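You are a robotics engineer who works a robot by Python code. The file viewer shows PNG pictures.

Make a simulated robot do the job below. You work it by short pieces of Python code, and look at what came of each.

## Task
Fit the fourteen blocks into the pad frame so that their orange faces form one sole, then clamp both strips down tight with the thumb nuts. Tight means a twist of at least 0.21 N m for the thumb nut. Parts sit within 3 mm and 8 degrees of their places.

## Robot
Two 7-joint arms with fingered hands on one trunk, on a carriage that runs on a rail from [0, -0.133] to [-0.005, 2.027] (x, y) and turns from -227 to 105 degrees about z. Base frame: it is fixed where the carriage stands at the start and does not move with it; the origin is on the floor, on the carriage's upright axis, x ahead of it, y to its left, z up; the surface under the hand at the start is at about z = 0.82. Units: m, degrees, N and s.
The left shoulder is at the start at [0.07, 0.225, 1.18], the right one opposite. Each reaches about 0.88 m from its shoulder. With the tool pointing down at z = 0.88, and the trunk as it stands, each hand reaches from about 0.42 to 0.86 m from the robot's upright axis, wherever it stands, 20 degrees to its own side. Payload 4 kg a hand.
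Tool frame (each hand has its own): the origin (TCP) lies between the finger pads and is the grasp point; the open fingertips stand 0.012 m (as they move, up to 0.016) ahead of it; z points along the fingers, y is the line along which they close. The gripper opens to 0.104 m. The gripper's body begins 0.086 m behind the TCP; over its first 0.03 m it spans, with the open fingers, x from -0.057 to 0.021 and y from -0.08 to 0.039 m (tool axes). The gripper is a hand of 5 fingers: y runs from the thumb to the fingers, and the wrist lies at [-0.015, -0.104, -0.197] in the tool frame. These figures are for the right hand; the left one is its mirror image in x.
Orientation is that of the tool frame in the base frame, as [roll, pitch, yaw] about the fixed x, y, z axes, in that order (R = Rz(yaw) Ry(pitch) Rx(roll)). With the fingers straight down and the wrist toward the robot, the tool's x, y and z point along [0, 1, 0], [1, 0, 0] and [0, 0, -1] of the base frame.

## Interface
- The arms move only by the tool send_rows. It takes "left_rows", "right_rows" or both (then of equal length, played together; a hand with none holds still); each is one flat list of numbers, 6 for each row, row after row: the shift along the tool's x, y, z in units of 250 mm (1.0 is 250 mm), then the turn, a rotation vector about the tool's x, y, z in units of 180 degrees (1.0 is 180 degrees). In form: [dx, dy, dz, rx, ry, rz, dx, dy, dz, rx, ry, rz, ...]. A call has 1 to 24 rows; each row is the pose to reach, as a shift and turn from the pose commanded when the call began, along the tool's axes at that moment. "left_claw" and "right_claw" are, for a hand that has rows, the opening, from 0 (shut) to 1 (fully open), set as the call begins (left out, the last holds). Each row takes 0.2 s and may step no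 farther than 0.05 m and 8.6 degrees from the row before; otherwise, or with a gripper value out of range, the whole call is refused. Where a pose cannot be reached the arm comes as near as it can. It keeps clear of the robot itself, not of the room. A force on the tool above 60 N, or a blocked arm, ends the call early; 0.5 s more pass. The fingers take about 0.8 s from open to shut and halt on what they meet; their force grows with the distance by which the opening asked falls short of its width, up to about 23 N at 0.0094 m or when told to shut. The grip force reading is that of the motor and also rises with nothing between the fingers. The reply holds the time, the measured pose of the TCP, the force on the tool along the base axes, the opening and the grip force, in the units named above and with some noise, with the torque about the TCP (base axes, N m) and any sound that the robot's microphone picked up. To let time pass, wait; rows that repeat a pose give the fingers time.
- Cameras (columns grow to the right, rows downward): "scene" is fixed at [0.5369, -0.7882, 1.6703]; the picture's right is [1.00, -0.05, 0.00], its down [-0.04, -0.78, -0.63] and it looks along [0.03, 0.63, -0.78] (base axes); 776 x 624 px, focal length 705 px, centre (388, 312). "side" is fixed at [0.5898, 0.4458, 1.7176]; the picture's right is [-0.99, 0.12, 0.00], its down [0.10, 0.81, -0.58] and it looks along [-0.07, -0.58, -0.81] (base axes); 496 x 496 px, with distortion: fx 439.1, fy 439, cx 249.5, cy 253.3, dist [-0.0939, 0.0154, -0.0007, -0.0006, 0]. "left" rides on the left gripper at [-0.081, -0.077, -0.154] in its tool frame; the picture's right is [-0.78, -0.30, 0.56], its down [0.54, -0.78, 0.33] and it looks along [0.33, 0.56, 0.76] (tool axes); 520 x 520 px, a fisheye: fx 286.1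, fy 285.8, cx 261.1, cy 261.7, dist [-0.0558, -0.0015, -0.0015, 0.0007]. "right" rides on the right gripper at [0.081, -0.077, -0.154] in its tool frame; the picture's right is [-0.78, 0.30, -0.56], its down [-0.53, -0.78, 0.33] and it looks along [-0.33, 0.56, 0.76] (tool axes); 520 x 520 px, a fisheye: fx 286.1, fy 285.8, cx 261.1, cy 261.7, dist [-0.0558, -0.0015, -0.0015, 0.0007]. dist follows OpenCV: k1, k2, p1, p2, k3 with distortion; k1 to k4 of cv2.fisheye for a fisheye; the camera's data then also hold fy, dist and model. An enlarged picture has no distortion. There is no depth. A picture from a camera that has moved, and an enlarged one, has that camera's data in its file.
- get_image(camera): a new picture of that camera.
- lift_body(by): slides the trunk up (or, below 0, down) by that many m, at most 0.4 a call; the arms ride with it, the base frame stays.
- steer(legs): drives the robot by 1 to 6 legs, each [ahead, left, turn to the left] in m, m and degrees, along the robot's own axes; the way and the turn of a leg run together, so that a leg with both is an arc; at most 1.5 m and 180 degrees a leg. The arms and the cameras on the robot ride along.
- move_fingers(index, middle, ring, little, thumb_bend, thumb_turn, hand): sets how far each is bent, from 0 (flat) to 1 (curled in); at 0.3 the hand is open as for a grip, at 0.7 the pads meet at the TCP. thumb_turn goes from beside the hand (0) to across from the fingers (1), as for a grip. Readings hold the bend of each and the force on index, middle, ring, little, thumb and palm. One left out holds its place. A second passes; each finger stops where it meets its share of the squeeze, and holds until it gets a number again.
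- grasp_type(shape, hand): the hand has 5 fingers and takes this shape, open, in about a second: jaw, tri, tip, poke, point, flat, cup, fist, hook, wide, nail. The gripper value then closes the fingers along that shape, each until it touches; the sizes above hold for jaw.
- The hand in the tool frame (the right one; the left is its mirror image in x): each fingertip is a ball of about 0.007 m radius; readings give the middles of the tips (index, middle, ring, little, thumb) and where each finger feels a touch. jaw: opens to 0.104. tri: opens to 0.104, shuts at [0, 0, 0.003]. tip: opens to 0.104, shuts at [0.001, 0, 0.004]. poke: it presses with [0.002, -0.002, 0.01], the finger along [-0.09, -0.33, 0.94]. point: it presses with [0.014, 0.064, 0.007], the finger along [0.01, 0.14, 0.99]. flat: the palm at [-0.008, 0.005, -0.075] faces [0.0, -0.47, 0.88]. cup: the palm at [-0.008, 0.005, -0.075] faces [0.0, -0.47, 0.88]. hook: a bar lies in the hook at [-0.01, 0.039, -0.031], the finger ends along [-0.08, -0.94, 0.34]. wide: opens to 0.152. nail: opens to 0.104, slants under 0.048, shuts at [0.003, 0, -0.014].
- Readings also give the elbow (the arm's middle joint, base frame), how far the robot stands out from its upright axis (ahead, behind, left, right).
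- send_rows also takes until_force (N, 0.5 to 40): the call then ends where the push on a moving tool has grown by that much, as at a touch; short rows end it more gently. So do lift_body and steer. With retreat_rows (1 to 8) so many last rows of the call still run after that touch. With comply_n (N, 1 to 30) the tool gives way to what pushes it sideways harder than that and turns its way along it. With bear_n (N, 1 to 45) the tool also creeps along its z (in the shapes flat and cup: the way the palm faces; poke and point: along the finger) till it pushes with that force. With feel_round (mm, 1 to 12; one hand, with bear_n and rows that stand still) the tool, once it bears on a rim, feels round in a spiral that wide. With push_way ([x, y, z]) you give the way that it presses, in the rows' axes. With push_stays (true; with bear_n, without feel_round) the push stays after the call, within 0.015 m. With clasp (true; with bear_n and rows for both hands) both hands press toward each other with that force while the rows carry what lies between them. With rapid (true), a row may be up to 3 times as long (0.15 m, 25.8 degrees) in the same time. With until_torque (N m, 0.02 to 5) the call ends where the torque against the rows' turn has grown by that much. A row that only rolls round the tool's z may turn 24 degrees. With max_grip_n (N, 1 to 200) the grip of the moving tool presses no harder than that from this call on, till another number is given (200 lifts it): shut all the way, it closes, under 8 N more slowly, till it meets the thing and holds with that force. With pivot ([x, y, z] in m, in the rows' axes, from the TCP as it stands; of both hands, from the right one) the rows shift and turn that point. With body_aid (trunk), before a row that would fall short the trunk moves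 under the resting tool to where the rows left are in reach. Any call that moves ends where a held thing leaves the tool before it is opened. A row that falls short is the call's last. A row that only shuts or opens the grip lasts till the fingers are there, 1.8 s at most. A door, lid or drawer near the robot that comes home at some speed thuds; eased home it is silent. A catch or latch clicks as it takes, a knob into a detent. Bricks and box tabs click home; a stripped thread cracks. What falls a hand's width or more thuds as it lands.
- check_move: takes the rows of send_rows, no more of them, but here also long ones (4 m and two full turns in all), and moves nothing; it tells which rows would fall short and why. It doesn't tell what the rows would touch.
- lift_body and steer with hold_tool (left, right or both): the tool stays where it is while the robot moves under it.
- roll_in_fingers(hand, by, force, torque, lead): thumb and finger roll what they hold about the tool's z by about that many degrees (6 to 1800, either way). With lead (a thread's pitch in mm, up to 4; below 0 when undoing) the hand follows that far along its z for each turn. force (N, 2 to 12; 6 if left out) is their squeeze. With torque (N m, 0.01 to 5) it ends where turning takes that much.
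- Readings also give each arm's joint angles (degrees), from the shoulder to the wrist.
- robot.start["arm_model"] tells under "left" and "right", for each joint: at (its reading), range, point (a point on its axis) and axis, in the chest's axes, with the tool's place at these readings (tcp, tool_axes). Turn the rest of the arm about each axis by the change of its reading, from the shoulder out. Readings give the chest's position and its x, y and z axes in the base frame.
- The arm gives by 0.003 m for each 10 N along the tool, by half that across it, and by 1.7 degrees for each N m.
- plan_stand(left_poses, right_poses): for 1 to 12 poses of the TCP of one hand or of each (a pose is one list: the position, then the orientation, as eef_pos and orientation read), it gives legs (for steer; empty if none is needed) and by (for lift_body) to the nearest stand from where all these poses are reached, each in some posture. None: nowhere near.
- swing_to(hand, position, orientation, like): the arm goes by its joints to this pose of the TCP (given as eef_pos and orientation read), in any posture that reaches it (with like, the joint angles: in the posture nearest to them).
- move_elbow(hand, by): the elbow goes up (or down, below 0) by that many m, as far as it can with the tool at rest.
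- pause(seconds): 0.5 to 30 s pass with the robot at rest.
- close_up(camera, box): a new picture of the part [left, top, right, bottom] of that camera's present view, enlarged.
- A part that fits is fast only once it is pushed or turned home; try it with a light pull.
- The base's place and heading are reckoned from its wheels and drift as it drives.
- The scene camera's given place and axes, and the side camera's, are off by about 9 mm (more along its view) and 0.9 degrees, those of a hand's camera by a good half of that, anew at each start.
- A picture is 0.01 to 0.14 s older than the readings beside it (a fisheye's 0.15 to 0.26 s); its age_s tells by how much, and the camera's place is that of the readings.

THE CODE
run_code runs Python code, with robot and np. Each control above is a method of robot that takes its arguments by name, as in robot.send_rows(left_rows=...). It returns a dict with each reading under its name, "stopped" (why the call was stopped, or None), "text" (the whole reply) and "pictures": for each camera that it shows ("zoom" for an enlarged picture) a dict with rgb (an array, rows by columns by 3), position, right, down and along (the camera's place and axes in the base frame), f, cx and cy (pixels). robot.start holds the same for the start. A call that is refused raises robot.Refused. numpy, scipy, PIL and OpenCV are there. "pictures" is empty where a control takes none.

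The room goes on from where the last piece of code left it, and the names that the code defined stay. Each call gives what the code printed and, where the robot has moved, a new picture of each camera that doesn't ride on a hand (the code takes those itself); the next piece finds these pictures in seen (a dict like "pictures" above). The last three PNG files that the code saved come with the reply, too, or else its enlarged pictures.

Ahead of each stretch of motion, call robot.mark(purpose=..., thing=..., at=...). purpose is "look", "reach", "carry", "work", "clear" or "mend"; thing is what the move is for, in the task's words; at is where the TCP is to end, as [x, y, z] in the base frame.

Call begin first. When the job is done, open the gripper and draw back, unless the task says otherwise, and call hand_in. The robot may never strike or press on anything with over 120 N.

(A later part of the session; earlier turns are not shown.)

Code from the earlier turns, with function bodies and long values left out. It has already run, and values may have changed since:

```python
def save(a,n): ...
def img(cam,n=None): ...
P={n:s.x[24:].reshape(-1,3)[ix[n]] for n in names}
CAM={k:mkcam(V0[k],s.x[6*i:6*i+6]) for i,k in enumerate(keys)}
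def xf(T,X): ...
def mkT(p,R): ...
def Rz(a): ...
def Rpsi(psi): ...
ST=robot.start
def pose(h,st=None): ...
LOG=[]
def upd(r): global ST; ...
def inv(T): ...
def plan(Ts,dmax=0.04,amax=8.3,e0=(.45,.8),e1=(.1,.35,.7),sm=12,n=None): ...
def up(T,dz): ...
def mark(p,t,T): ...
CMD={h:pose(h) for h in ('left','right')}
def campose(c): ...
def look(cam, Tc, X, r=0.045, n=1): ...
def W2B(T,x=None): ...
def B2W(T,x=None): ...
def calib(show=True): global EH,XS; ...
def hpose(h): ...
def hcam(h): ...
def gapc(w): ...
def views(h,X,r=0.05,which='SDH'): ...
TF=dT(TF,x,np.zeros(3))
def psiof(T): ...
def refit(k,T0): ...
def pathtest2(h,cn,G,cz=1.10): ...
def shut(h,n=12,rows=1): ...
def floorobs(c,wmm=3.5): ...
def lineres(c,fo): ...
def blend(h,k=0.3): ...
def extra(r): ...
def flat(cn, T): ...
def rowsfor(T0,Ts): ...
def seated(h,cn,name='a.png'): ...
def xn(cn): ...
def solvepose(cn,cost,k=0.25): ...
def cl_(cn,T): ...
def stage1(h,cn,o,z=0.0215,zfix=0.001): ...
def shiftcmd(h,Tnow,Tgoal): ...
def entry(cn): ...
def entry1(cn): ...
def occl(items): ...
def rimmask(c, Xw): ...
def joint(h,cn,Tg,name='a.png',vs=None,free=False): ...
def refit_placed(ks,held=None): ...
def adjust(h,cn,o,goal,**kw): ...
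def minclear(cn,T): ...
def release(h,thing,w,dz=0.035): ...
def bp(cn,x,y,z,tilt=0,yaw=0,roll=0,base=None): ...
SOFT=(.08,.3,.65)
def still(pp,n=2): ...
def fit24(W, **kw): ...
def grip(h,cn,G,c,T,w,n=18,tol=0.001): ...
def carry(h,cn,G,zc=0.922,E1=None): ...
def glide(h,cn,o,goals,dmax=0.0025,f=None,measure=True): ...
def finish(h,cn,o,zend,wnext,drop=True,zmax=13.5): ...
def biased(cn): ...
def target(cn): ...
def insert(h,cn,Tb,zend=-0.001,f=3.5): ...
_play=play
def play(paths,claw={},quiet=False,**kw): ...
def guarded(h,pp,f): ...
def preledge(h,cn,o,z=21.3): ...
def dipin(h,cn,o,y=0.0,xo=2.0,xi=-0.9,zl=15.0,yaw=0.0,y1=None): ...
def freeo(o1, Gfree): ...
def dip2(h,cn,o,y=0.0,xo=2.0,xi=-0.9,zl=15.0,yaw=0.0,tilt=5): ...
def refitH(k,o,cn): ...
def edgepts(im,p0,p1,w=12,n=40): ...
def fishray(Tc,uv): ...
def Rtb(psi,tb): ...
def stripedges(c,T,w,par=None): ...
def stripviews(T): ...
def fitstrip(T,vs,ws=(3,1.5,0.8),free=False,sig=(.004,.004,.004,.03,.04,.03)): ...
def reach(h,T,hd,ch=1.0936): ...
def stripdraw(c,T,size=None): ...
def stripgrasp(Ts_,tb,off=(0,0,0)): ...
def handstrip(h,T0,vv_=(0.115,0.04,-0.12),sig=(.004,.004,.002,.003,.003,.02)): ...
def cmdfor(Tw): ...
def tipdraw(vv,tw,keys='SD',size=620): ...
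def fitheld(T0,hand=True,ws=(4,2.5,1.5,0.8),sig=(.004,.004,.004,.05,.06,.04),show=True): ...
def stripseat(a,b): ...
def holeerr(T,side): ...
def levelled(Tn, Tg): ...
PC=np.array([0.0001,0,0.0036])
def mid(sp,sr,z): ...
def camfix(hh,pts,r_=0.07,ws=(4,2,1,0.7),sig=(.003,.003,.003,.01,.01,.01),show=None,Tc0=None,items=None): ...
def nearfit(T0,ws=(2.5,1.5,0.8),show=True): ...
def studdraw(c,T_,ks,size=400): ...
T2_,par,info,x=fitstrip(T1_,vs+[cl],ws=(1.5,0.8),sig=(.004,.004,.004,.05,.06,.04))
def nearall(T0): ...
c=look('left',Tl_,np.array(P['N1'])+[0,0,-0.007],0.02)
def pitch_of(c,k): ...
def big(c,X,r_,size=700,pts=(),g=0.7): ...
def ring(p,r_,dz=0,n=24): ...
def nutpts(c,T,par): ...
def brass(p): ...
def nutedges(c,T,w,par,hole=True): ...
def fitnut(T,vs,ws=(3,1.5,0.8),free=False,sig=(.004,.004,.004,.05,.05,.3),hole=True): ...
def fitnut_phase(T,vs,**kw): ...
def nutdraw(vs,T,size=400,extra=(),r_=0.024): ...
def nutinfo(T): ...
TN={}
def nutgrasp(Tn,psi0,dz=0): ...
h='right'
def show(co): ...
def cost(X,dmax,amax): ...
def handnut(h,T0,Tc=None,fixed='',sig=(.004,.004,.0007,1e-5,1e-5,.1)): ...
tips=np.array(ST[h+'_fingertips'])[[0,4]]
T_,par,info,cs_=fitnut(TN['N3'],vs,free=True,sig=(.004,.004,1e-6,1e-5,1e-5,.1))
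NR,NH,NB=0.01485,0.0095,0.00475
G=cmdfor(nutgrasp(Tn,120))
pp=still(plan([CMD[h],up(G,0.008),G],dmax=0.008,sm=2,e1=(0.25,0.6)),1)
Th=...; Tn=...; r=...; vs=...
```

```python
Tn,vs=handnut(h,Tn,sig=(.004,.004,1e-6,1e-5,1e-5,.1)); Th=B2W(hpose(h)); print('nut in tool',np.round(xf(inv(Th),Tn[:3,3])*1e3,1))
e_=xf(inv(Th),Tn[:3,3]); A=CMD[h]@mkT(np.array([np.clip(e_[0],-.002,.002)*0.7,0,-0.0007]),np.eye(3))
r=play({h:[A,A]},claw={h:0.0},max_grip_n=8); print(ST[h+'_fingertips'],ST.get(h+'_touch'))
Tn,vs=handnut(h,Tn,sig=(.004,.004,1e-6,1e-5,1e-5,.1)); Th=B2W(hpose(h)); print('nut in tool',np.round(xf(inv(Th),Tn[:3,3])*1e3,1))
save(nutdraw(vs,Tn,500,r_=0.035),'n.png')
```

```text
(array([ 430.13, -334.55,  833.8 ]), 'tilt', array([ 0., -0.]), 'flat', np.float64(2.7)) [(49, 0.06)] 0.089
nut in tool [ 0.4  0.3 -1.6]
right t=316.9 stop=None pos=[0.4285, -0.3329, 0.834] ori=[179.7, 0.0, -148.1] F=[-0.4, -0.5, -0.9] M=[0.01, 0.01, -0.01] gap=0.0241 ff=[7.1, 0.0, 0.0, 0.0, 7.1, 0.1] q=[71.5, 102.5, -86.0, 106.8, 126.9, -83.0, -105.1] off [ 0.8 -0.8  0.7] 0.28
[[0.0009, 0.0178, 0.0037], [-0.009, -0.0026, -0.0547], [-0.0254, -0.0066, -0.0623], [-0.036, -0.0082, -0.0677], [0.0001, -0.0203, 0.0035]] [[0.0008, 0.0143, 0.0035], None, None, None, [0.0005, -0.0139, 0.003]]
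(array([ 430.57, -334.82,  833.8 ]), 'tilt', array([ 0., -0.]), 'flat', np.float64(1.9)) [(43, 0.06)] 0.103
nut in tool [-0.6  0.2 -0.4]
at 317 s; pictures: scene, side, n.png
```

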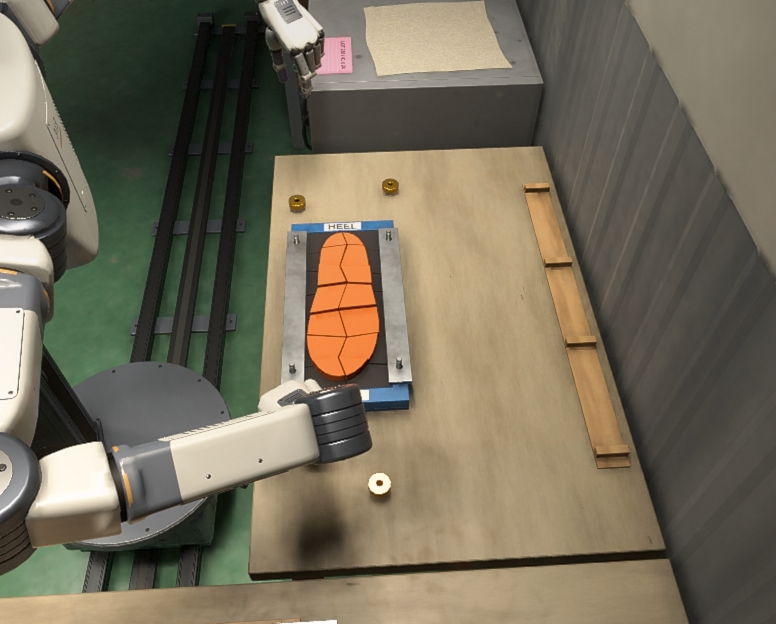

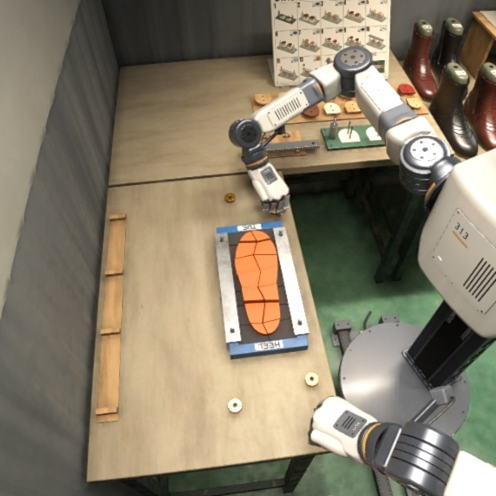

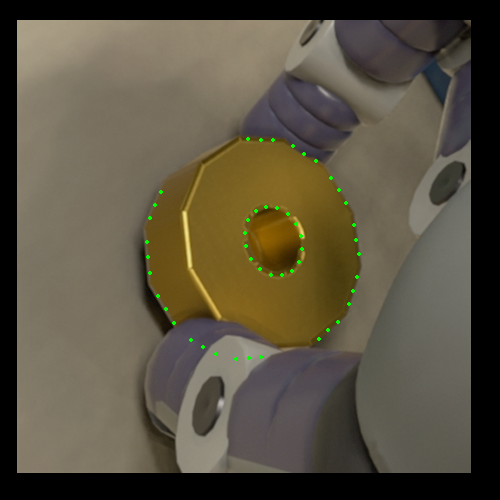

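```python
NTOT=0.0146
GN=inv(Th)@Tn
def overstud(k,psi,dz):
    R=Rpsi(psi); return mkT(np.array(P[k])+[0,0,NTOT+dz]-R@GN[:3,3],R)
A=CMD[h].copy(); B=cmdfor(overstud('T4',122,0.005))
m1=up(A,0.03); m2=up(A,0.062); m2[:3,3]=0.6*m2[:3,3]+0.4*up(B,0.008)[:3,3]; m3=up(B,0.008); m3[:3,3]+=(A[:3,3]-B[:3,3])*[0.1,0.1,0]
pp=still(plan([A,m1,m2,m3,B],dmax=0.022,sm=6,e1=SOFT),3)
for T_ in pp: print(np.round(T_[:3,3],4))
mark('carry','thumb nut',up(B,-0.007))
r=play({h:pp})
img(h,'r0.png')
X=np.array(P['T4']); vv=views(h,X+[0,0,0.003],0.04)
Th=B2W(hpose(h)); Tn=Th@GN
save(np.hstack([big(vv[k],X+[0,0,0.003],0.04,500,pts=[(xf(Tn,nutpts(vv[k],Tn,(NR,NH,NB))[0]((NR,NH,NB))),(0,255,0)),(ring(X,0.004,-0.0178,12),(255,0,0)),(ring(X,0.003,0,12),(255,0,0))]) for k in 'SDH']),'n.png')
```

```text
[ 0.4277 -0.3321  0.8424]
[ 0.4277 -0.3315  0.8584]
[ 0.4281 -0.3191  0.8735]
[ 0.4285 -0.3033  0.8859]
[ 0.429  -0.286   0.8958]
[ 0.4295 -0.2659  0.8969]
[ 0.4301 -0.2458  0.8973]
[ 0.4305 -0.2334  0.894 ]
[ 0.4306 -0.2284  0.8906]
[ 0.4306 -0.2271  0.8897]
[ 0.4306 -0.2271  0.8897]
[ 0.4306 -0.2271  0.8897]
[ 0.4306 -0.2271  0.8897]
right t=319.7 stop=None pos=[0.4321, -0.2267, 0.8897] ori=[179.7, 0.0, -148.1] F=[0.7, -0.2, -0.4] M=[0.0, -0.01, -0.02] gap=0.0239 ff=[7.1, 0.0, 0.1, 0.1, 7.1, 0.0] q=[73.6, 94.1, -75.5, 117.2, 127.1, -81.7, -82.6] off [1.5 0.4 0. ] 0.5
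at 320 s; pictures: scene, side, r0.png, n.png
```

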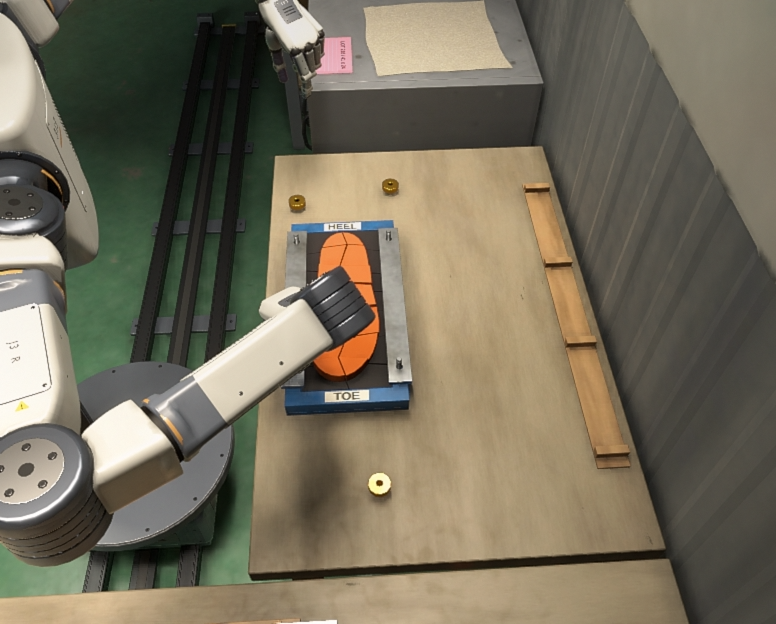

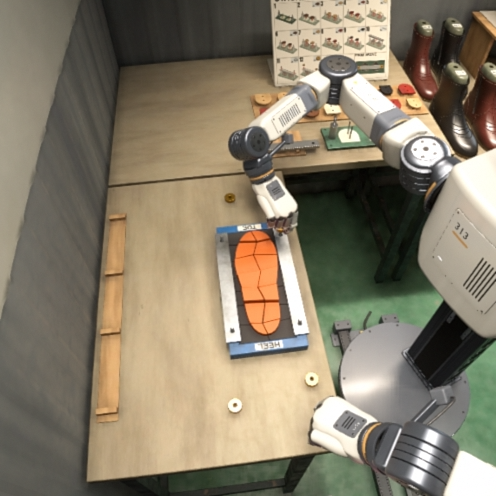

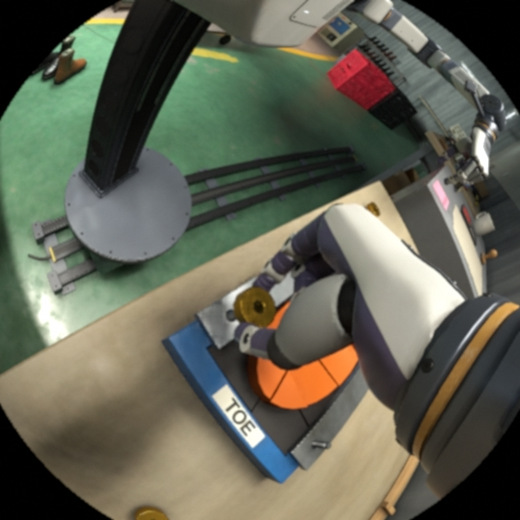

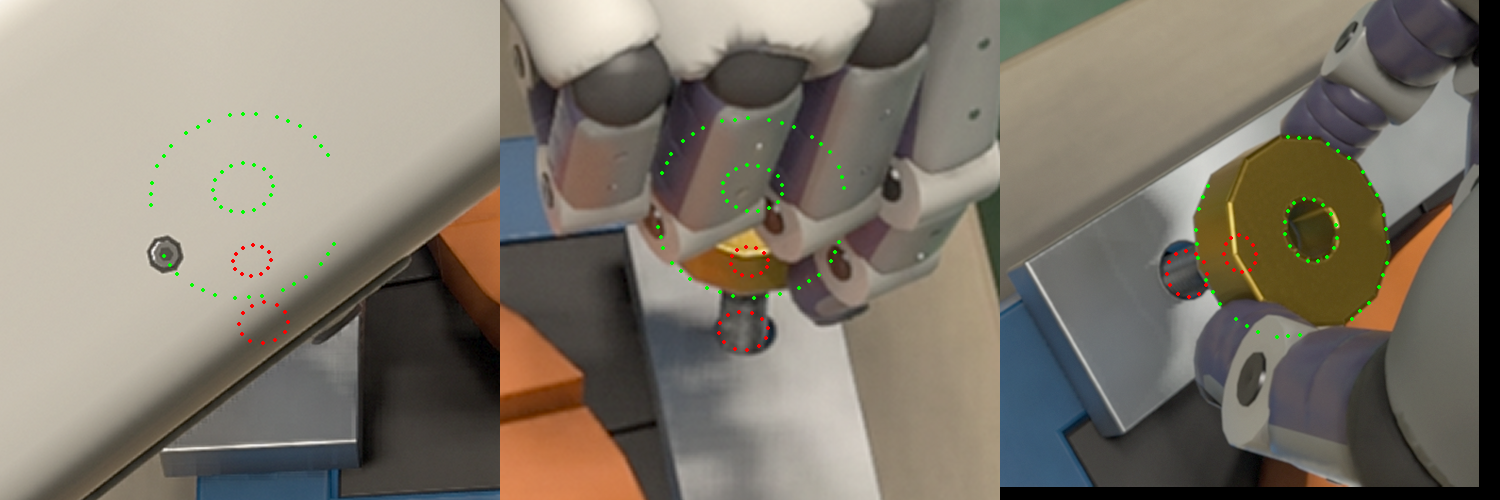

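```python
def nutvsstud(h,k,T0,pts,fixed='D'):
    X=np.array(P[k])
    Tr=camfix(h,pts,0.05,ws=(2.5,1.5,0.8),sig=(.002,.002,.0015,.004,.004,.004))
    Xn=xf(T0,[0,0,-0.008]); vs=[look(h,Tr,Xn,0.033)]+[look({'S':'scene','D':'side'}[q],campose(CAM[q]),Xn,0.03) for q in fixed]
    T1=Tr@inv(EH[h])@GN; print('by grasp',np.round((xf(T1,[0,0,-NTOT])-X)*1e3,1))
    T_,par,info,cs_=fitnut(T1,vs,ws=(1.5,0.8),sig=(.002,.002,.001,.02,.02,.1)); print(nutinfo(T_),info,'collar - stud tip',np.round((xf(T_,[0,0,-NTOT])-X)*1e3,1))
    save(nutdraw(vs,T_,500,extra=[(ring(X,0.004,-0.0178,12),(255,0,0)),(ring(X,0.003,0,12),(255,0,0))],r_=0.033),'n.png')
    return T_,T1
Tn,Tn1=nutvsstud(h,'T4',Tn,[xf(TF,[0.005,-0.095,0.03])])
```

```text
right cam shift [ 1.03  1.12 -0.62  0.28 -0.1  -0.08] 49 0.06
by grasp [1.1 1.  5.1]
(array([ 433.69, -229.84,  891.46]), 'tilt', array([-0.1,  0.3]), 'flat', np.float64(1.7)) [(43, 0.06)] collar - stud tip [0.8 0.1 6.4]
at 320 s; pictures: n.png
```

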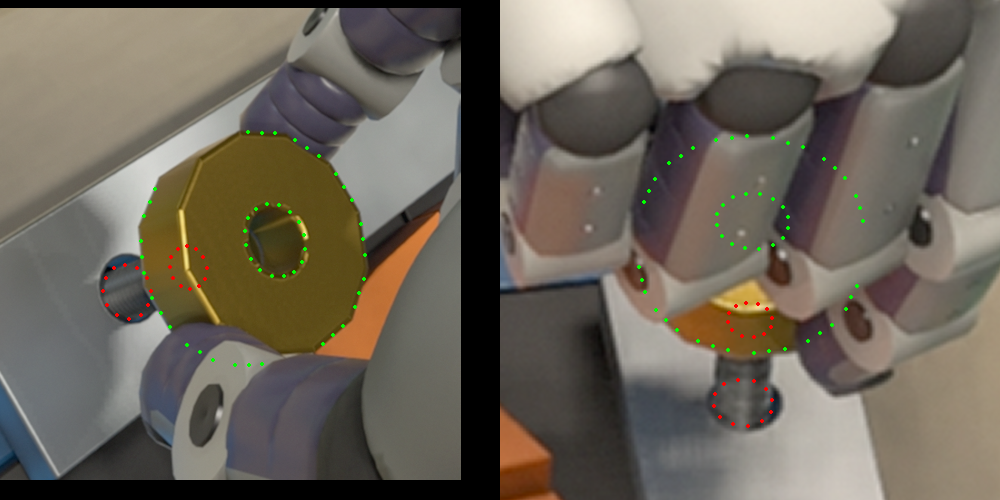

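```python
A=CMD[h].copy(); A[:3,3]+=[-0.0005,-0.0003,0]; z0=hpose(h)[2,3]
pp=[up(A,-d_) for d_ in np.r_[0.0015,0.003,np.arange(0.0042,0.017,0.001)]]
r=guarded(h,pp,2.0); print('dz',ST[h+'_eef_pos'][2]-z0, ST.get(h+'_touch'))
CMD[h][2,3]=ST[h+'_eef_pos'][2]
Tn,Tn1=nutvsstud(h,'T4',Tn,[xf(TF,[0.005,-0.095,0.03])])
```

```text
right t=323.1 stop=None pos=[0.4322, -0.2267, 0.8724] ori=[179.7, 0.0, -148.1] F=[-1.9, -0.7, 0.1] M=[0.01, 0.05, -0.01] gap=0.0221 ff=[7.6, 0.0, 0.1, 0.1, 6.9, 0.1] q=[71.8, 94.1, -77.0, 117.1, 126.0, -79.4, -84.4] off [ 1.6  0.6 -1.1] 0.35
dz -0.017286163310951452 [[-0.0007, 0.0139, 0.0038], None, None, None, [-0.0007, -0.0141, 0.003]]
right cam shift [ 0.85  1.16 -1.74  0.34 -0.12 -0.08] 52 0.06
by grasp [  0.6   0.  -11.4]
(array([ 433.63, -229.91,  873.8 ]), 'tilt', array([-0.1, -0.3]), 'flat', np.float64(1.7)) [(43, 0.11), (8, 0.07)] collar - stud tip [  0.8   0.2 -11.3]
at 323 s; pictures: scene, side, n.png
```

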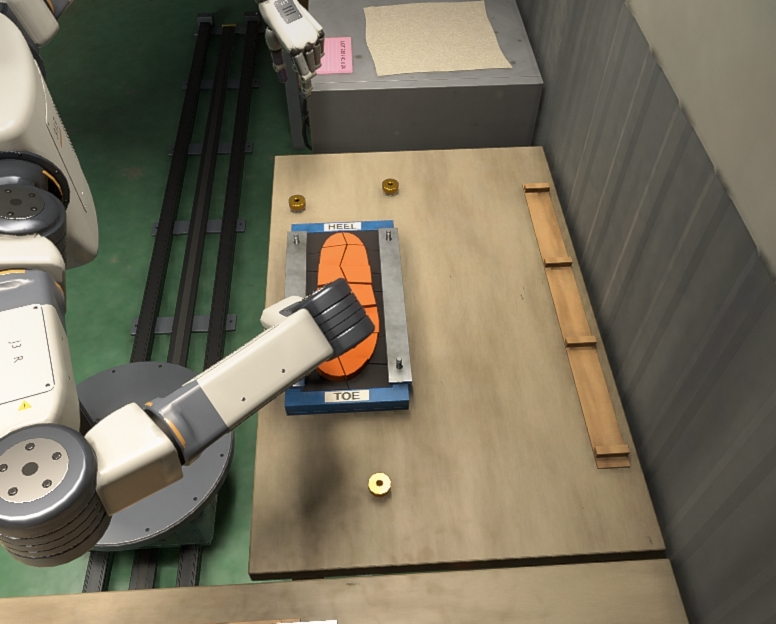

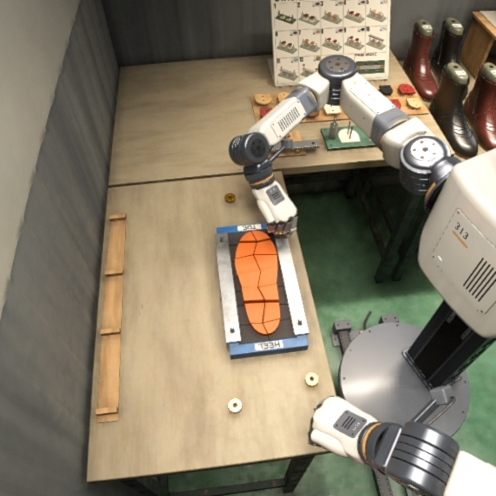

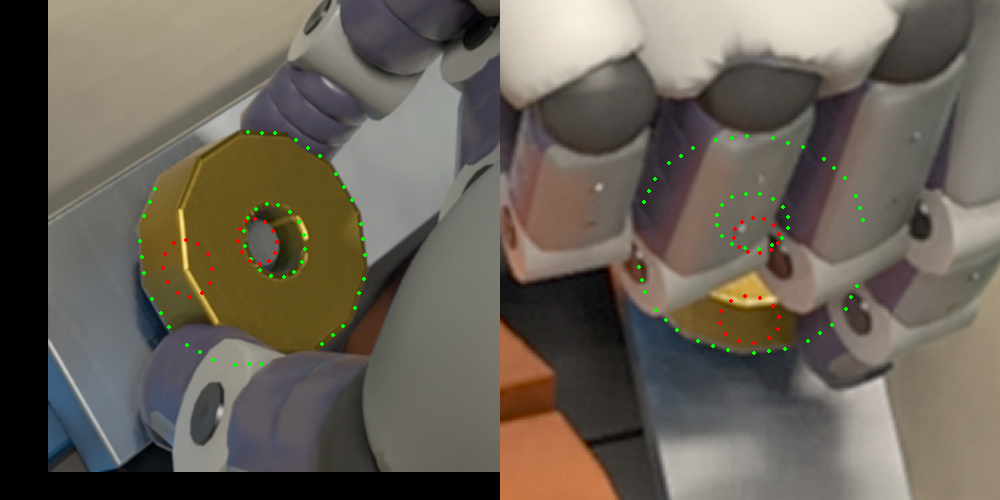

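```python
A=CMD[h].copy(); A[:3,3]+=[-0.0007,-0.0002,0.0005]; z0=ST[h+'_eef_pos'][2]
pp=[up(A,-d_) for d_ in np.arange(0.0005,0.0086,0.0008)]
r=guarded(h,pp,2.0); print('dz',ST[h+'_eef_pos'][2]-z0, ST.get(h+'_touch')); print([l for l in r['text'].split('\n') if 'sound' in l or 'hear' in l])
CMD[h][2,3]=ST[h+'_eef_pos'][2]
Tn,Tn1=nutvsstud(h,'T4',Tn,[xf(TF,[0.005,-0.095,0.03])])
```

```text
right t=324.2 stop=stopped in row 3 (right hand): the force on the tool changed by as much as was asked; the commanded pose now lies on the row's line, as far along as the tool got pos=[0.4319, -0.227, 0.8724] ori=[179.7, 0.0, -148.1] F=[-1.3, 0.1, -1.1] M=[0.04, 0.01, 0.0] gap=0.0219 ff=[7.4, 0.0, 0.0, 0.0, 6.9, 0.1] q=[71.7, 94.2, -76.9, 117.2, 126.1, -79.3, -84.5] off [2.  0.5 8. ] 0.35
dz 0.0 [[0.0006, 0.0145, 0.0032], None, None, None, [-0.0002, -0.0133, 0.0033]]
[]
right cam shift [ 0.29  0.88 -0.65  0.17 -0.16 -0.02] 52 0.05
by grasp [  0.   -0.2 -12.7]
(array([ 433.16, -230.29,  873.09]), 'tilt', array([-0. , -0.1]), 'flat', np.float64(1.4)) [(43, 0.08), (8, 0.11)] collar - stud tip [  0.3  -0.2 -12. ]
at 324 s; pictures: scene, side, n.png
```

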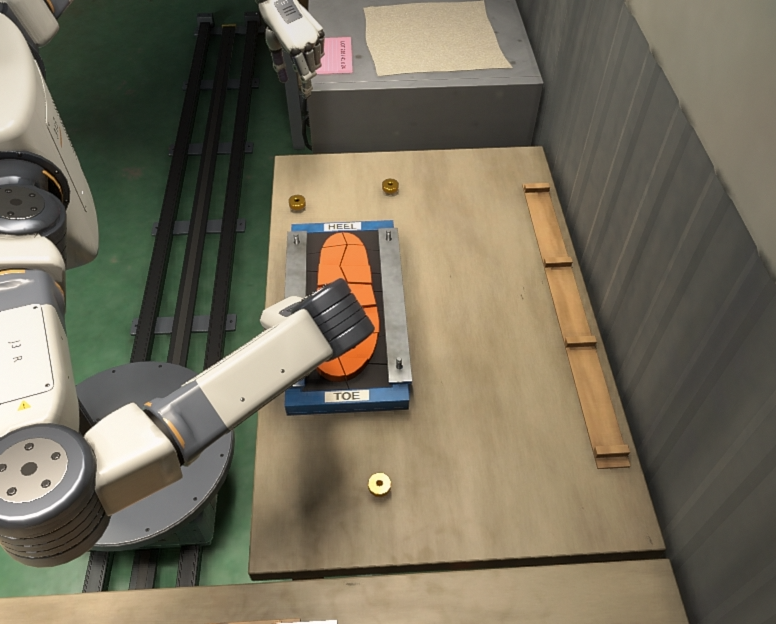

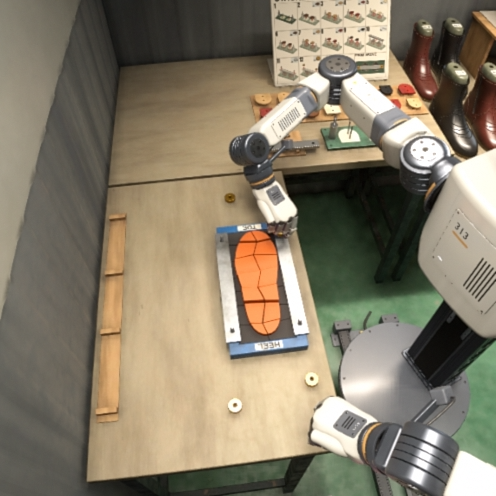

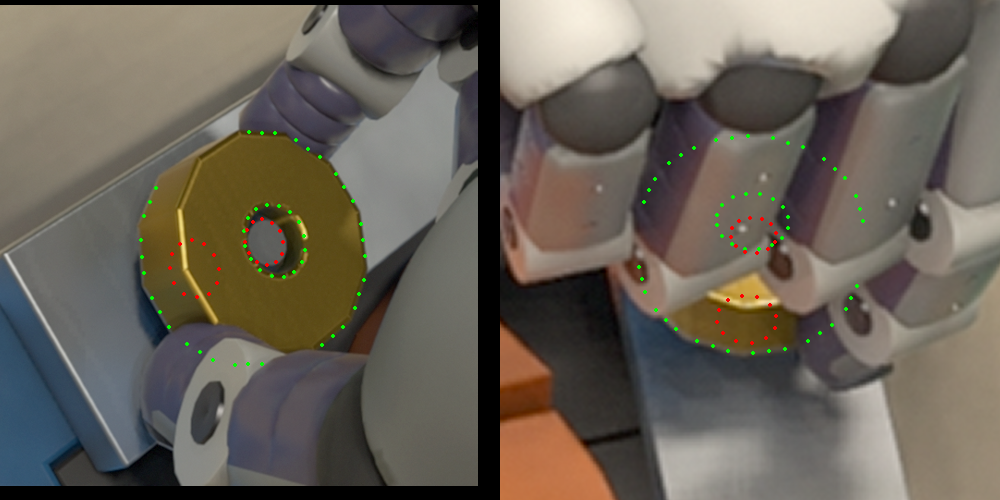

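```python
mark('work','thumb nut',up(CMD[h],-0.0053))
r=robot.roll_in_fingers(hand=h,by=360,force=6,torque=0.27,lead=1.25); upd(r)
print(r['stopped']); print([l for l in r['text'].split('\n') if not l.startswith('left')])
CMD[h]=pose(h)
Tn,Tn1=nutvsstud(h,'T4',Tn,[xf(TF,[0.005,-0.095,0.03])])
```

```text
None
['clock: 342.8', 'right_eef_pos: [0.4317, -0.2272, 0.8721]', 'right_orientation: [179.8, 0.0, -148.1]', 'right_contact_force: [-0.3, 0.4, -0.3]', 'right_moment: [0.01, -0.01, -0.05]', 'right_finger_gap: 0.0295', 'right_grasp_force: 0.0', 'right_shape: tip', 'right_bend: [0.58, 0.96, 0.98, 0.98, 0.6, 1.0]', 'right_finger forces: [0.0, 0.1, 0.1, 0.0, 0.0, 0.1]', 'right_fingertips: [[0.0043, 0.0239, 0.0045], [-0.0081, -0.0017, -0.0521], [-0.025, -0.0063, -0.0591], [-0.0358, -0.007, -0.0648], [-0.0056, -0.0225, 0.0028]]', 'right_joint angles: [71.7, 94.3, -77.0, 117.2, 126.0, -79.3, -84.6]', 'right_elbow: [0.2518, -0.511, 1.0996]', 'trunk travel left (down, up): [-0.588, 0.352]', 'robot x, y, heading: [0.0023, 0.003, 19.4]', 'stands out: [0.868, 0.237, 2.16, 0.629]', 'chest position: [0.0, -0.0003, 1.0924]', 'chest axes: [[0.942, 0.3355, 0.0], [-0.3355, 0.942, 0.0], [0.0, 0.0, 1.0]]', 'fingers rolled: 357.0', 'strokes: 9']
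right cam shift [-3.15  2.68  0.8   0.05 -0.32 -2.68] 52 0.14
by grasp [  2.   -1.8 -16.2]
(array([ 434.68, -232.13,  869.48]), 'tilt', array([-1.2,  0.9]), 'flat', np.float64(8.4)) [(47, 0.08), (6, 0.29)] collar - stud tip [  2.1  -2.3 -15.6]
at 343 s; pictures: scene, side, n.png
```

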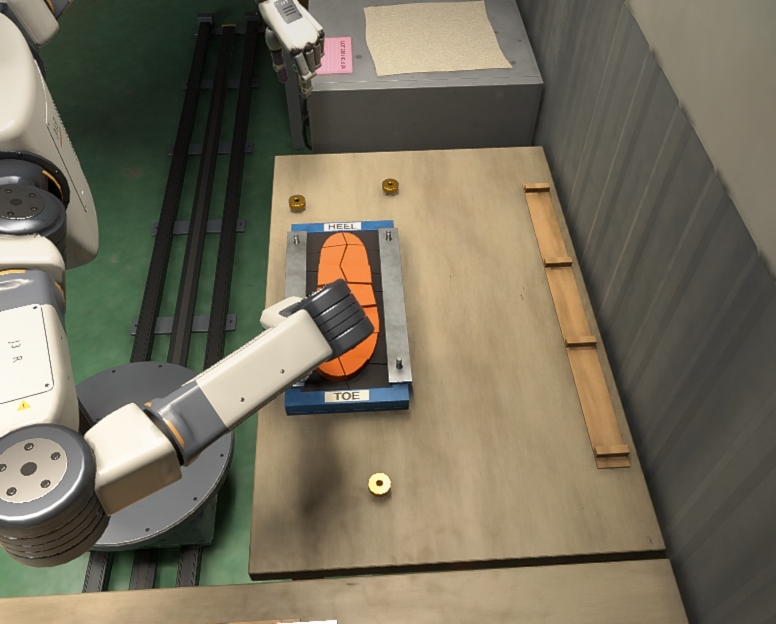

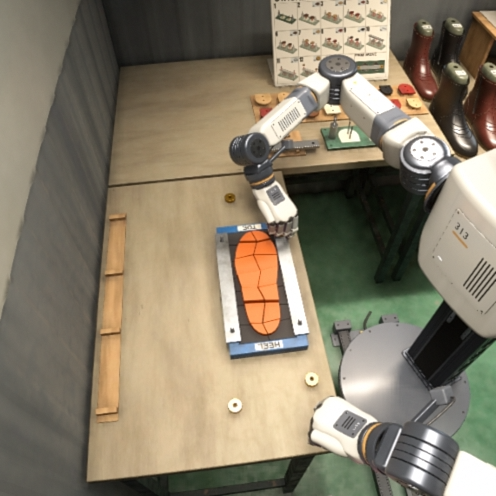

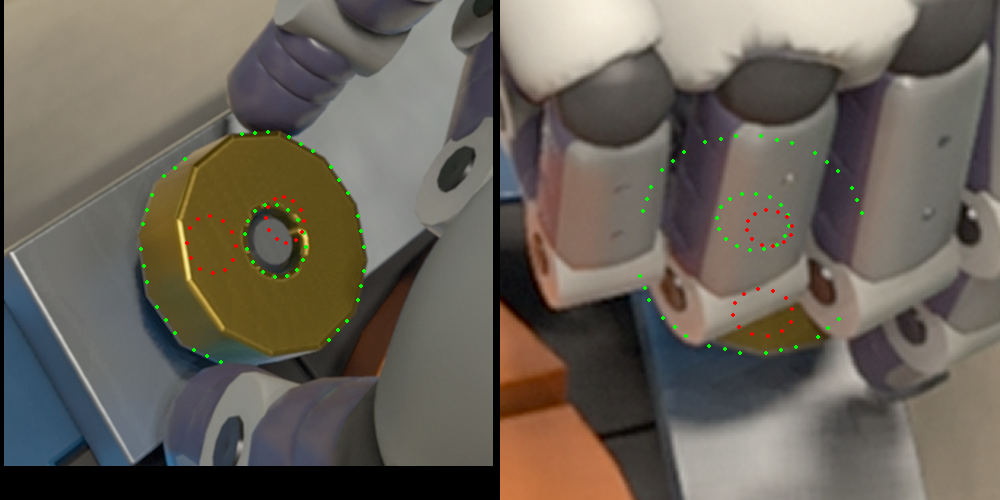

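```python
def roll(h,by,torque=0.27,force=6):
    r=robot.roll_in_fingers(hand=h,by=by,force=force,torque=torque,lead=1.25); upd(r); o='left' if h=='right' else 'right'
    print(r['stopped']); print([l for l in r['text'].split('\n') if not l.startswith(o) and not any(l.startswith(q) for q in ('chest','stands','robot x','trunk',h+'_elbow',h+'_bend',h+'_shape'))])
    CMD[h]=pose(h); return r
def nutonstud(h,k,z,fixed='SD'):
    X=np.r_[P[k][:2],z]; Tc=B2W(pose(h))@EH[h]
    vs=[look(h,Tc,X-[0,0,0.006],0.033)]+[look({'S':'scene','D':'side'}[q],campose(CAM[q]),X-[0,0,0.006],0.03) for q in fixed]
    T_,par,info,cs_=fitnut_phase(mkT(X,np.eye(3)),vs[:1],ws=(2.5,1.5,0.8),sig=(.001,.001,.002,1e-5,1e-5,.2))
    print(nutinfo(T_),info,'nut in tool',np.round(xf(inv(B2W(pose(h))),T_[:3,3])*1e3,1))
    save(nutdraw(vs,T_,450,r_=0.03),'n.png'); return T_
r=roll(h,1500)
Tn=nutonstud(h,'T4',0.868,'D')
```

```text
the twist at the wrist rose to the torque asked for
['clock: 416.6', 'right_eef_pos: [0.419, -0.2168, 0.8661]', 'right_orientation: [179.7, -0.5, 146.3]', 'right_contact_force: [-0.1, 0.7, 3.6]', 'right_mean force: [-0.37, 0.27, 2.79]', 'right_moment: [0.07, -0.01, 0.0]', 'right_finger_gap: 0.039', 'right_grasp_force: 0.0', 'right_finger forces: [2.8, 0.0, 0.0, 0.0, 0.0, 0.0]', 'right_fingertips: [[0.0003, 0.0265, 0.0037], [-0.0084, -0.0042, -0.0476], [-0.0249, -0.0071, -0.0553], [-0.0372, -0.0078, -0.062], [0.0006, -0.0275, 0.0031]]', 'right_touch: [[0.0032, 0.0281, 0.0124], -, -, -, -]', 'right_joint angles: [58.8, 114.3, -73.4, 139.7, 98.8, -36.2, -15.3]', 'fingers rolled: 1148.0', 'strokes: 27', 'stopped: the twist at the wrist rose to the torque asked for']
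(array([ 431.27, -232.45,  870.27]), 'tilt', array([ 0., -0.]), 'flat', np.float64(28.8)) [(25, 0.07)] nut in tool [-15.9  -4.5  -4.6]
at 417 s; pictures: scene, side, n.png
```

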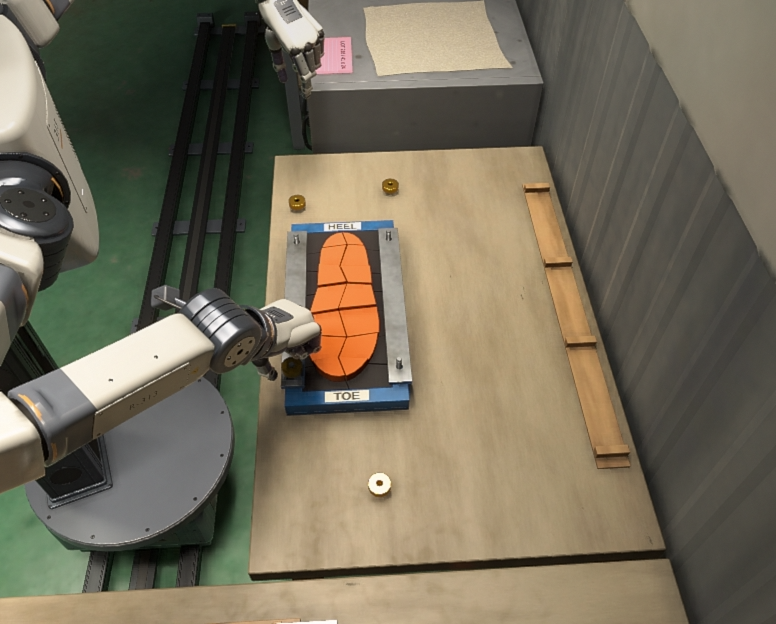

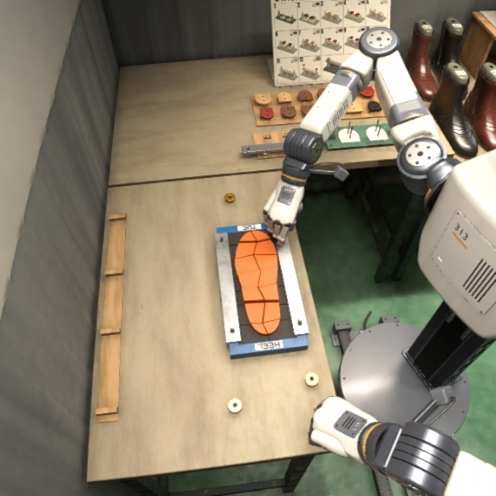

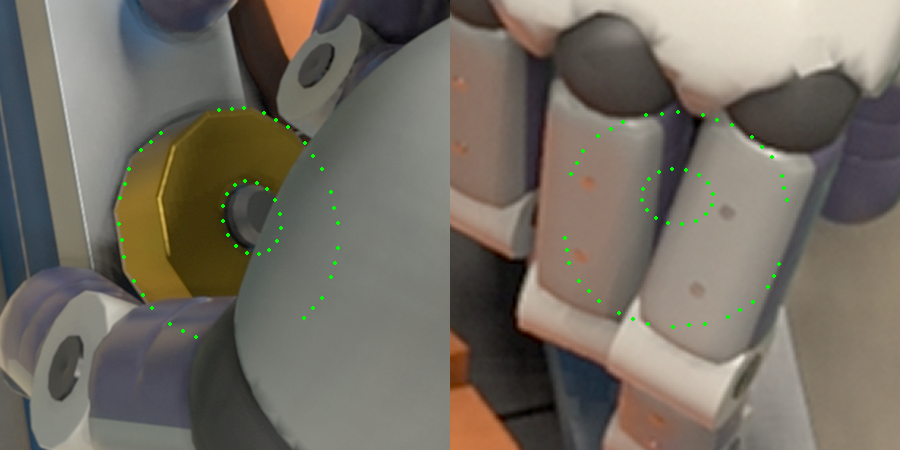

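```python
X=np.r_[P['T4'][:2],0.868]
cS=look('scene',campose(CAM['S']),X-[0,0,0.006],0.04,n=3); cH=look(h,B2W(pose(h))@EH[h],X-[0,0,0.006],0.04)
T_,par,info,cs_=fitnut_phase(mkT(X,np.eye(3)),[cS],ws=(2.5,1.5,0.8),sig=(.0002,.0002,.003,1e-5,1e-5,.2)); print(nutinfo(T_),info)
ex=[(ring(P['T4'],0.003,0,12),(255,0,0))]
save(nutdraw([cS,cH],T_,650,extra=ex,r_=0.04),'n.png')
img(h,'r0.png')
print(ST[h+'_joint angles'], robot.start['arm_model']['right'][3] if isinstance(robot.start['arm_model']['right'],list) else robot.start['arm_model']['right'].keys())
for ps in (56,70,90,120,150,170): print(ps,reach('right',mkT(np.r_[P['T4'][:2],0.867],Rpsi(ps)),19.6))
```

```text
(array([ 432.96, -229.97,  867.4 ]), 'tilt', array([-0.,  0.]), 'flat', np.float64(29.5)) [(36, 0.07)]
[58.8, 114.3, -73.4, 139.7, 98.8, -36.2, -15.3] dict_keys(['at', 'range', 'point', 'axis', 'slides', 'tcp', 'tool_axes'])
56 (array([-31.,  52.,  47., 136.,  84., -83., -17.]), 0.0, 8)
70 (array([-31.,  56.,  45., 132.,  93., -84., -31.]), 0.0, 12)
90 (array([-30.,  63.,  41., 125., 104., -86., -50.]), 0.0, 19)
120 (array([ 30.,  98., -40., 117., 129., -73., -87.]), 0.0, 27)
150 (array([  53.,   84.,  -56.,  113.,  122.,  -97., -101.]), 0.0, 18)
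170 (array([  71.,   79.,  -74.,  112.,  119., -105., -114.]), 0.0, 10)
at 417 s; pictures: n.png, r0.png
```

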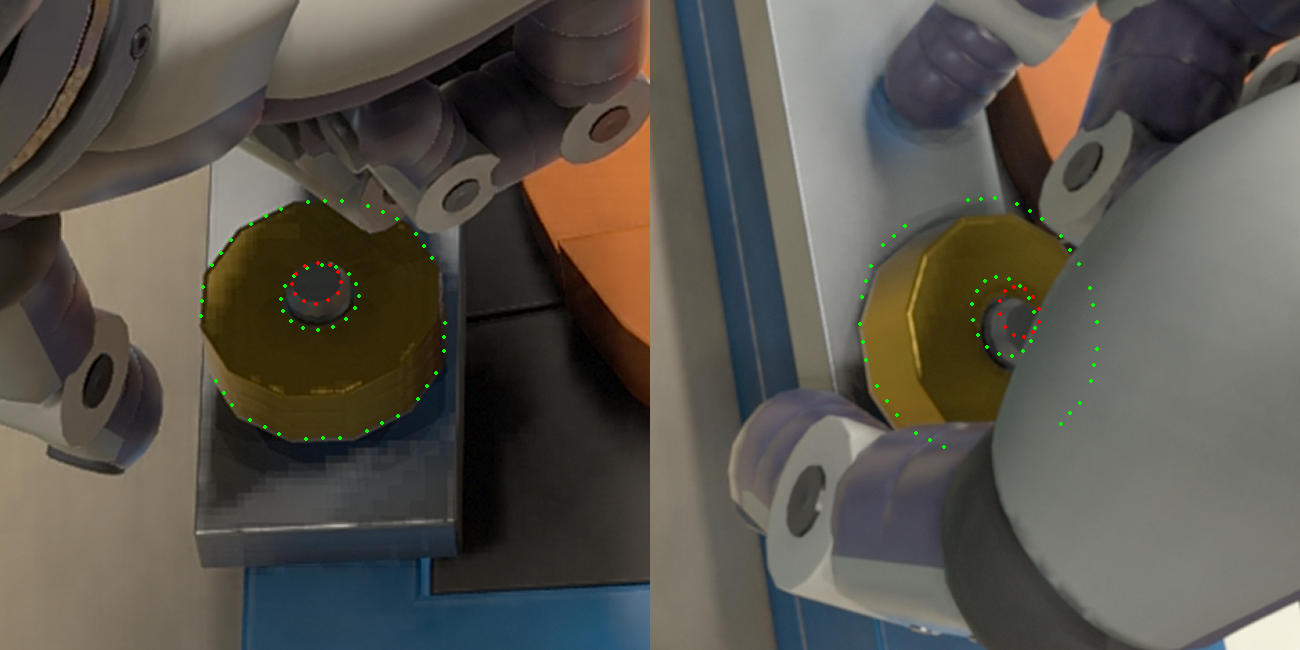

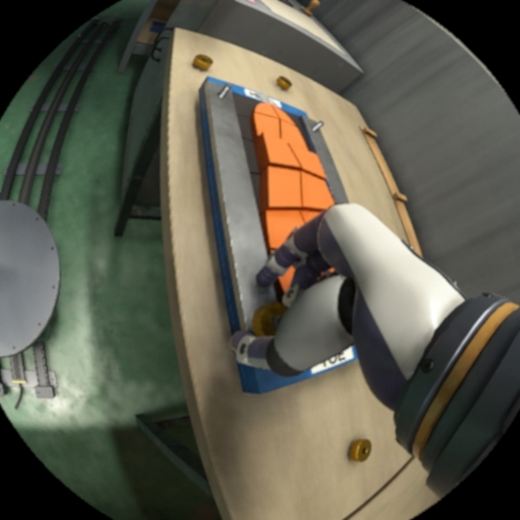

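```python
Tn=T_.copy(); Tn[:3,3]=np.r_[P['T4'][:2],0.8674]
A=CMD[h].copy()
def onnut(Tn,psi,depth): 
    R=Rpsi(psi); return mkT(Tn[:3,3]+[0,0,-depth]-R@PC,R)
G=W2B(onnut(Tn,119.5,0.0032)); G[:3,3]+=[-0.0003,0.0003,0]
m1=up(A,0.003); m2=mkT(G[:3,3]+[0,0,0.001],Rpsi(74))
pp=still(plan([A,m1,m2,G],dmax=0.007,sm=2,e0=(0.6,),e1=(0.15,0.5)),2)
for T_ in pp: print(np.round(T_[:3,3],4),round(psiof(T_)),np.round(xf(inv(B2W(T_)),Tn[:3,3])*1e3,1))
mark('mend','thumb nut',G)
r=play({h:pp})
Tm=nutonstud(h,'T4',0.8674,'D')
```

```text
[ 0.4202 -0.2178  0.8691] 58 [-14.4  -1.9   1.3]
[ 0.4255 -0.222   0.8691] 66 [-7.4 -2.1  1.4]
[ 0.4309 -0.2263  0.8691] 73 [-0.8 -0.5  1.4]
[ 0.4313 -0.2267  0.8689] 82 [-0.3 -0.3  1.2]
[ 0.4313 -0.2267  0.8687] 90 [-0.2 -0.3  1.1]
[ 0.4313 -0.2267  0.8686] 98 [-0.2 -0.4  0.9]
[ 0.4313 -0.2267  0.8684] 106 [-0.1 -0.4  0.7]
[ 0.4313 -0.2267  0.8682] 114 [-0.1 -0.4  0.5]
[ 0.4313 -0.2267  0.8681] 118 [-0.  -0.4  0.4]
[ 0.4313 -0.2267  0.8681] 119 [-0.  -0.4  0.4]
[ 0.4313 -0.2267  0.8681] 119 [-0.  -0.4  0.4]
[ 0.4313 -0.2267  0.8681] 119 [-0.  -0.4  0.4]
right t=419.1 stop=None pos=[0.4331, -0.226, 0.8668] ori=[179.9, -0.3, -150.5] F=[0.2, 0.0, 0.0] M=[-0.01, 0.0, -0.07] gap=0.0395 ff=[0.1, 0.0, 0.1, 0.0, 0.0, 0.0] q=[64.3, 94.6, -70.6, 117.5, 126.1, -77.0, -82.9] off [ 1.8  0.7 -1.3] 0.44
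(array([ 434.12, -230.67,  868.68]), 'tilt', array([0., 0.]), 'flat', np.float64(29.3)) [(40, 0.04)] nut in tool [ 1.2 -1.2 -2.2]
at 419 s; pictures: scene, side, n.png
```

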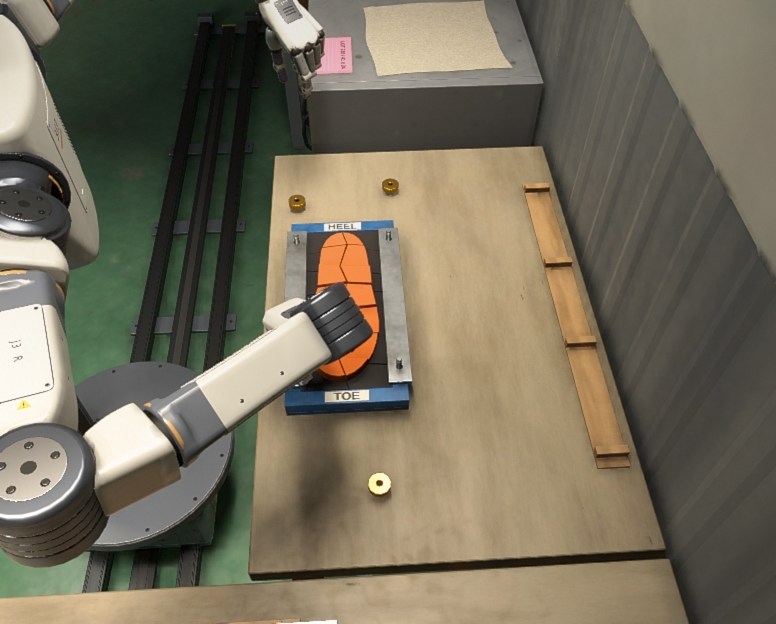

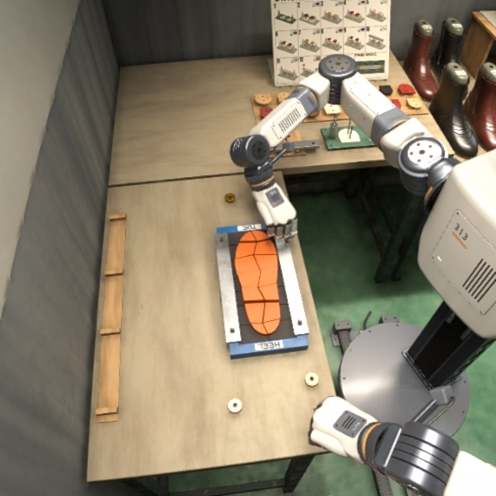

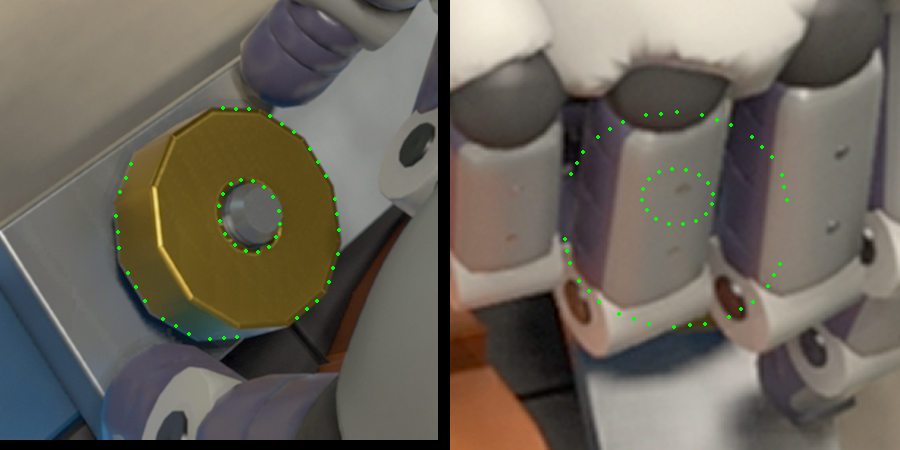

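```python
r=robot.close_up(camera='side',box=[270,220,290,240]); print(list(r.keys()), r['text'][:300])
r=robot.get_image(camera='right'); print(list(r.keys()), r['text'][:300])
r=robot.check_move(right_rows=[0]*6); print(list(r.keys()))
print(type(LOG),len(LOG)); 
try:
    Ms=np.array([l['left_moment'] for l in LOG[-40:]]); print(Ms.mean(0),Ms.std(0))
except Exception as e: print(e, LOG[-1])
save(np.zeros((8,8,3),np.uint8),'x.png')
```

```text
['stopped', 'text', '14.61 times; it has an f, cx and cy of its own', 'pictures'] 14.61 times; it has an f, cx and cy of its own
['stopped', 'text', 'taken', 'pictures'] taken
['stopped', 'text', 'every row is in reach', 'right fingertips at the last pose, as now bent (base frame)', 'pictures']
<class 'list'> 152
[ 0.00075  0.001   -0.00025] [0.02572815 0.02416609 0.02055328]
at 419 s; pictures: scene, side, x.png
```

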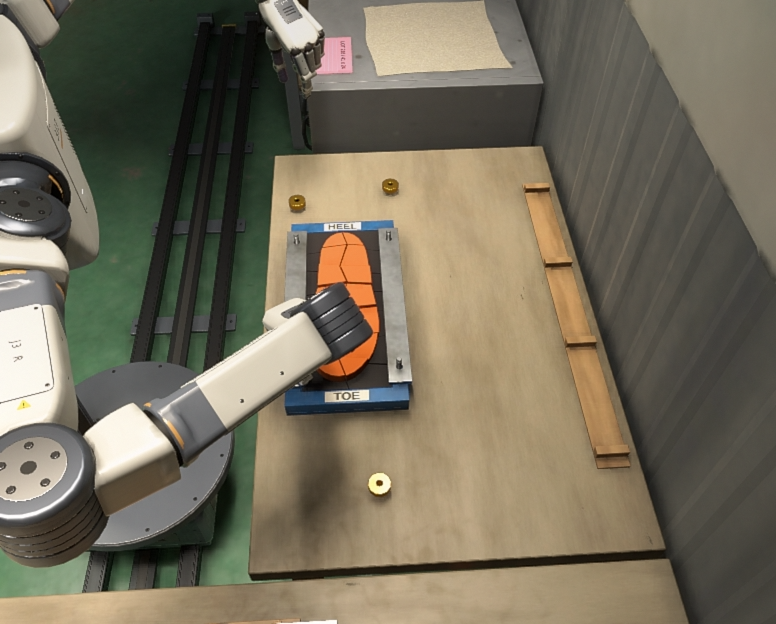

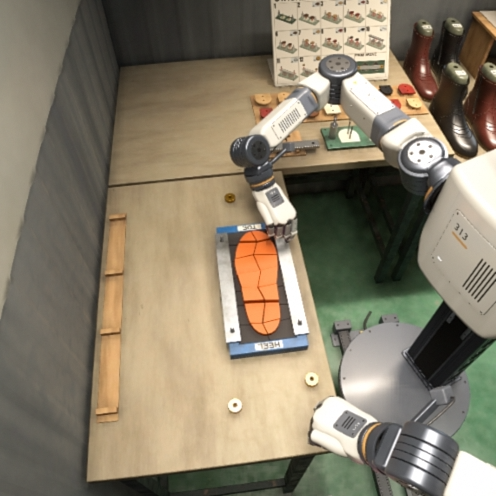

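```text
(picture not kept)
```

```python
def tw_report(r,h,axis):
    Tp=pose(h); F=np.array(r[h+'_contact_force']); Mo=np.array(r[h+'_moment']); Fm=np.array(r.get(h+'_mean force',F))
    d=np.r_[axis[:2],0]-np.r_[Tp[:2,3],0]; Ma=Mo[2]-np.cross(d,Fm)[2]
    tp=np.array(r[h+'_fingertips'])[[0,4]]
    print('t',r['clock'],'psi',round(psiof(Tp),1),'z',Tp[2,3],'Mz',Mo[2],'M about stud',round(Ma,3),'F tool',np.round(Tp[:3,:3].T@Fm,1),'axis in tool',np.round(Tp[:3,:3].T@d*1e3,1)[:2],'ff',np.array(r[h+'_finger forces'])[[0,1,4]],'gap',r[h+'_finger_gap'],'\n   tips',np.round(tp*1e3,1).tolist(),'touch',r.get(h+'_touch'),r['stopped'])
    return Ma,Tp[:3,:3].T@Fm
def turn(T,deg,piv=(0,0,0),shift=(0,0,0)):
    p=np.array(piv,float); R=Rz(np.radians(deg)); return T@mkT(p-R@p+np.array(shift),R)
AX=W2B(mkT(np.r_[P['T4'][:2],0.867],np.eye(3)))[:3,3]+[0.0008,0.0002,0]
mark('work','thumb nut',CMD[h])
r=play({h:[CMD[h]]},claw={h:0.0},max_grip_n=200,quiet=True); tw_report(r,h,AX)
A=CMD[h].copy(); pp=still([turn(A,a) for a in (3,7,11,14,15)],2)
r=_play({h:pp},{},True,until_torque=0.3); tw_report(r,h,AX)
```

```text
t 420.7 psi 119.3 z 0.8664 Mz -0.04 M about stud -0.04 F tool [-0.2  0.1 -0. ] axis in tool [ 0.9 -0.3] ff [22.3  0.1 22.2] gap 0.02 
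   tips [[0.3, 15.8, 3.3], [0.7, -19.8, 2.5]] touch [[0.0007, 0.0129, 0.004], None, None, None, [0.0, -0.0149, 0.003]] None
t 422.8 psi 104.6 z 0.8678 Mz 0.17 M about stud 0.175 F tool [ 2.6 -0.5 -0. ] axis in tool [-1.9 -1.7] ff [22.8  0.1 22.4] gap 0.0189 
   tips [[0.4, 15.6, 4.2], [-3.6, -19.3, 3.4]] touch [[0.0, 0.0121, 0.0043], None, None, None, [-0.0032, -0.0153, 0.0034]] None
at 423 s; pictures: scene, side
```

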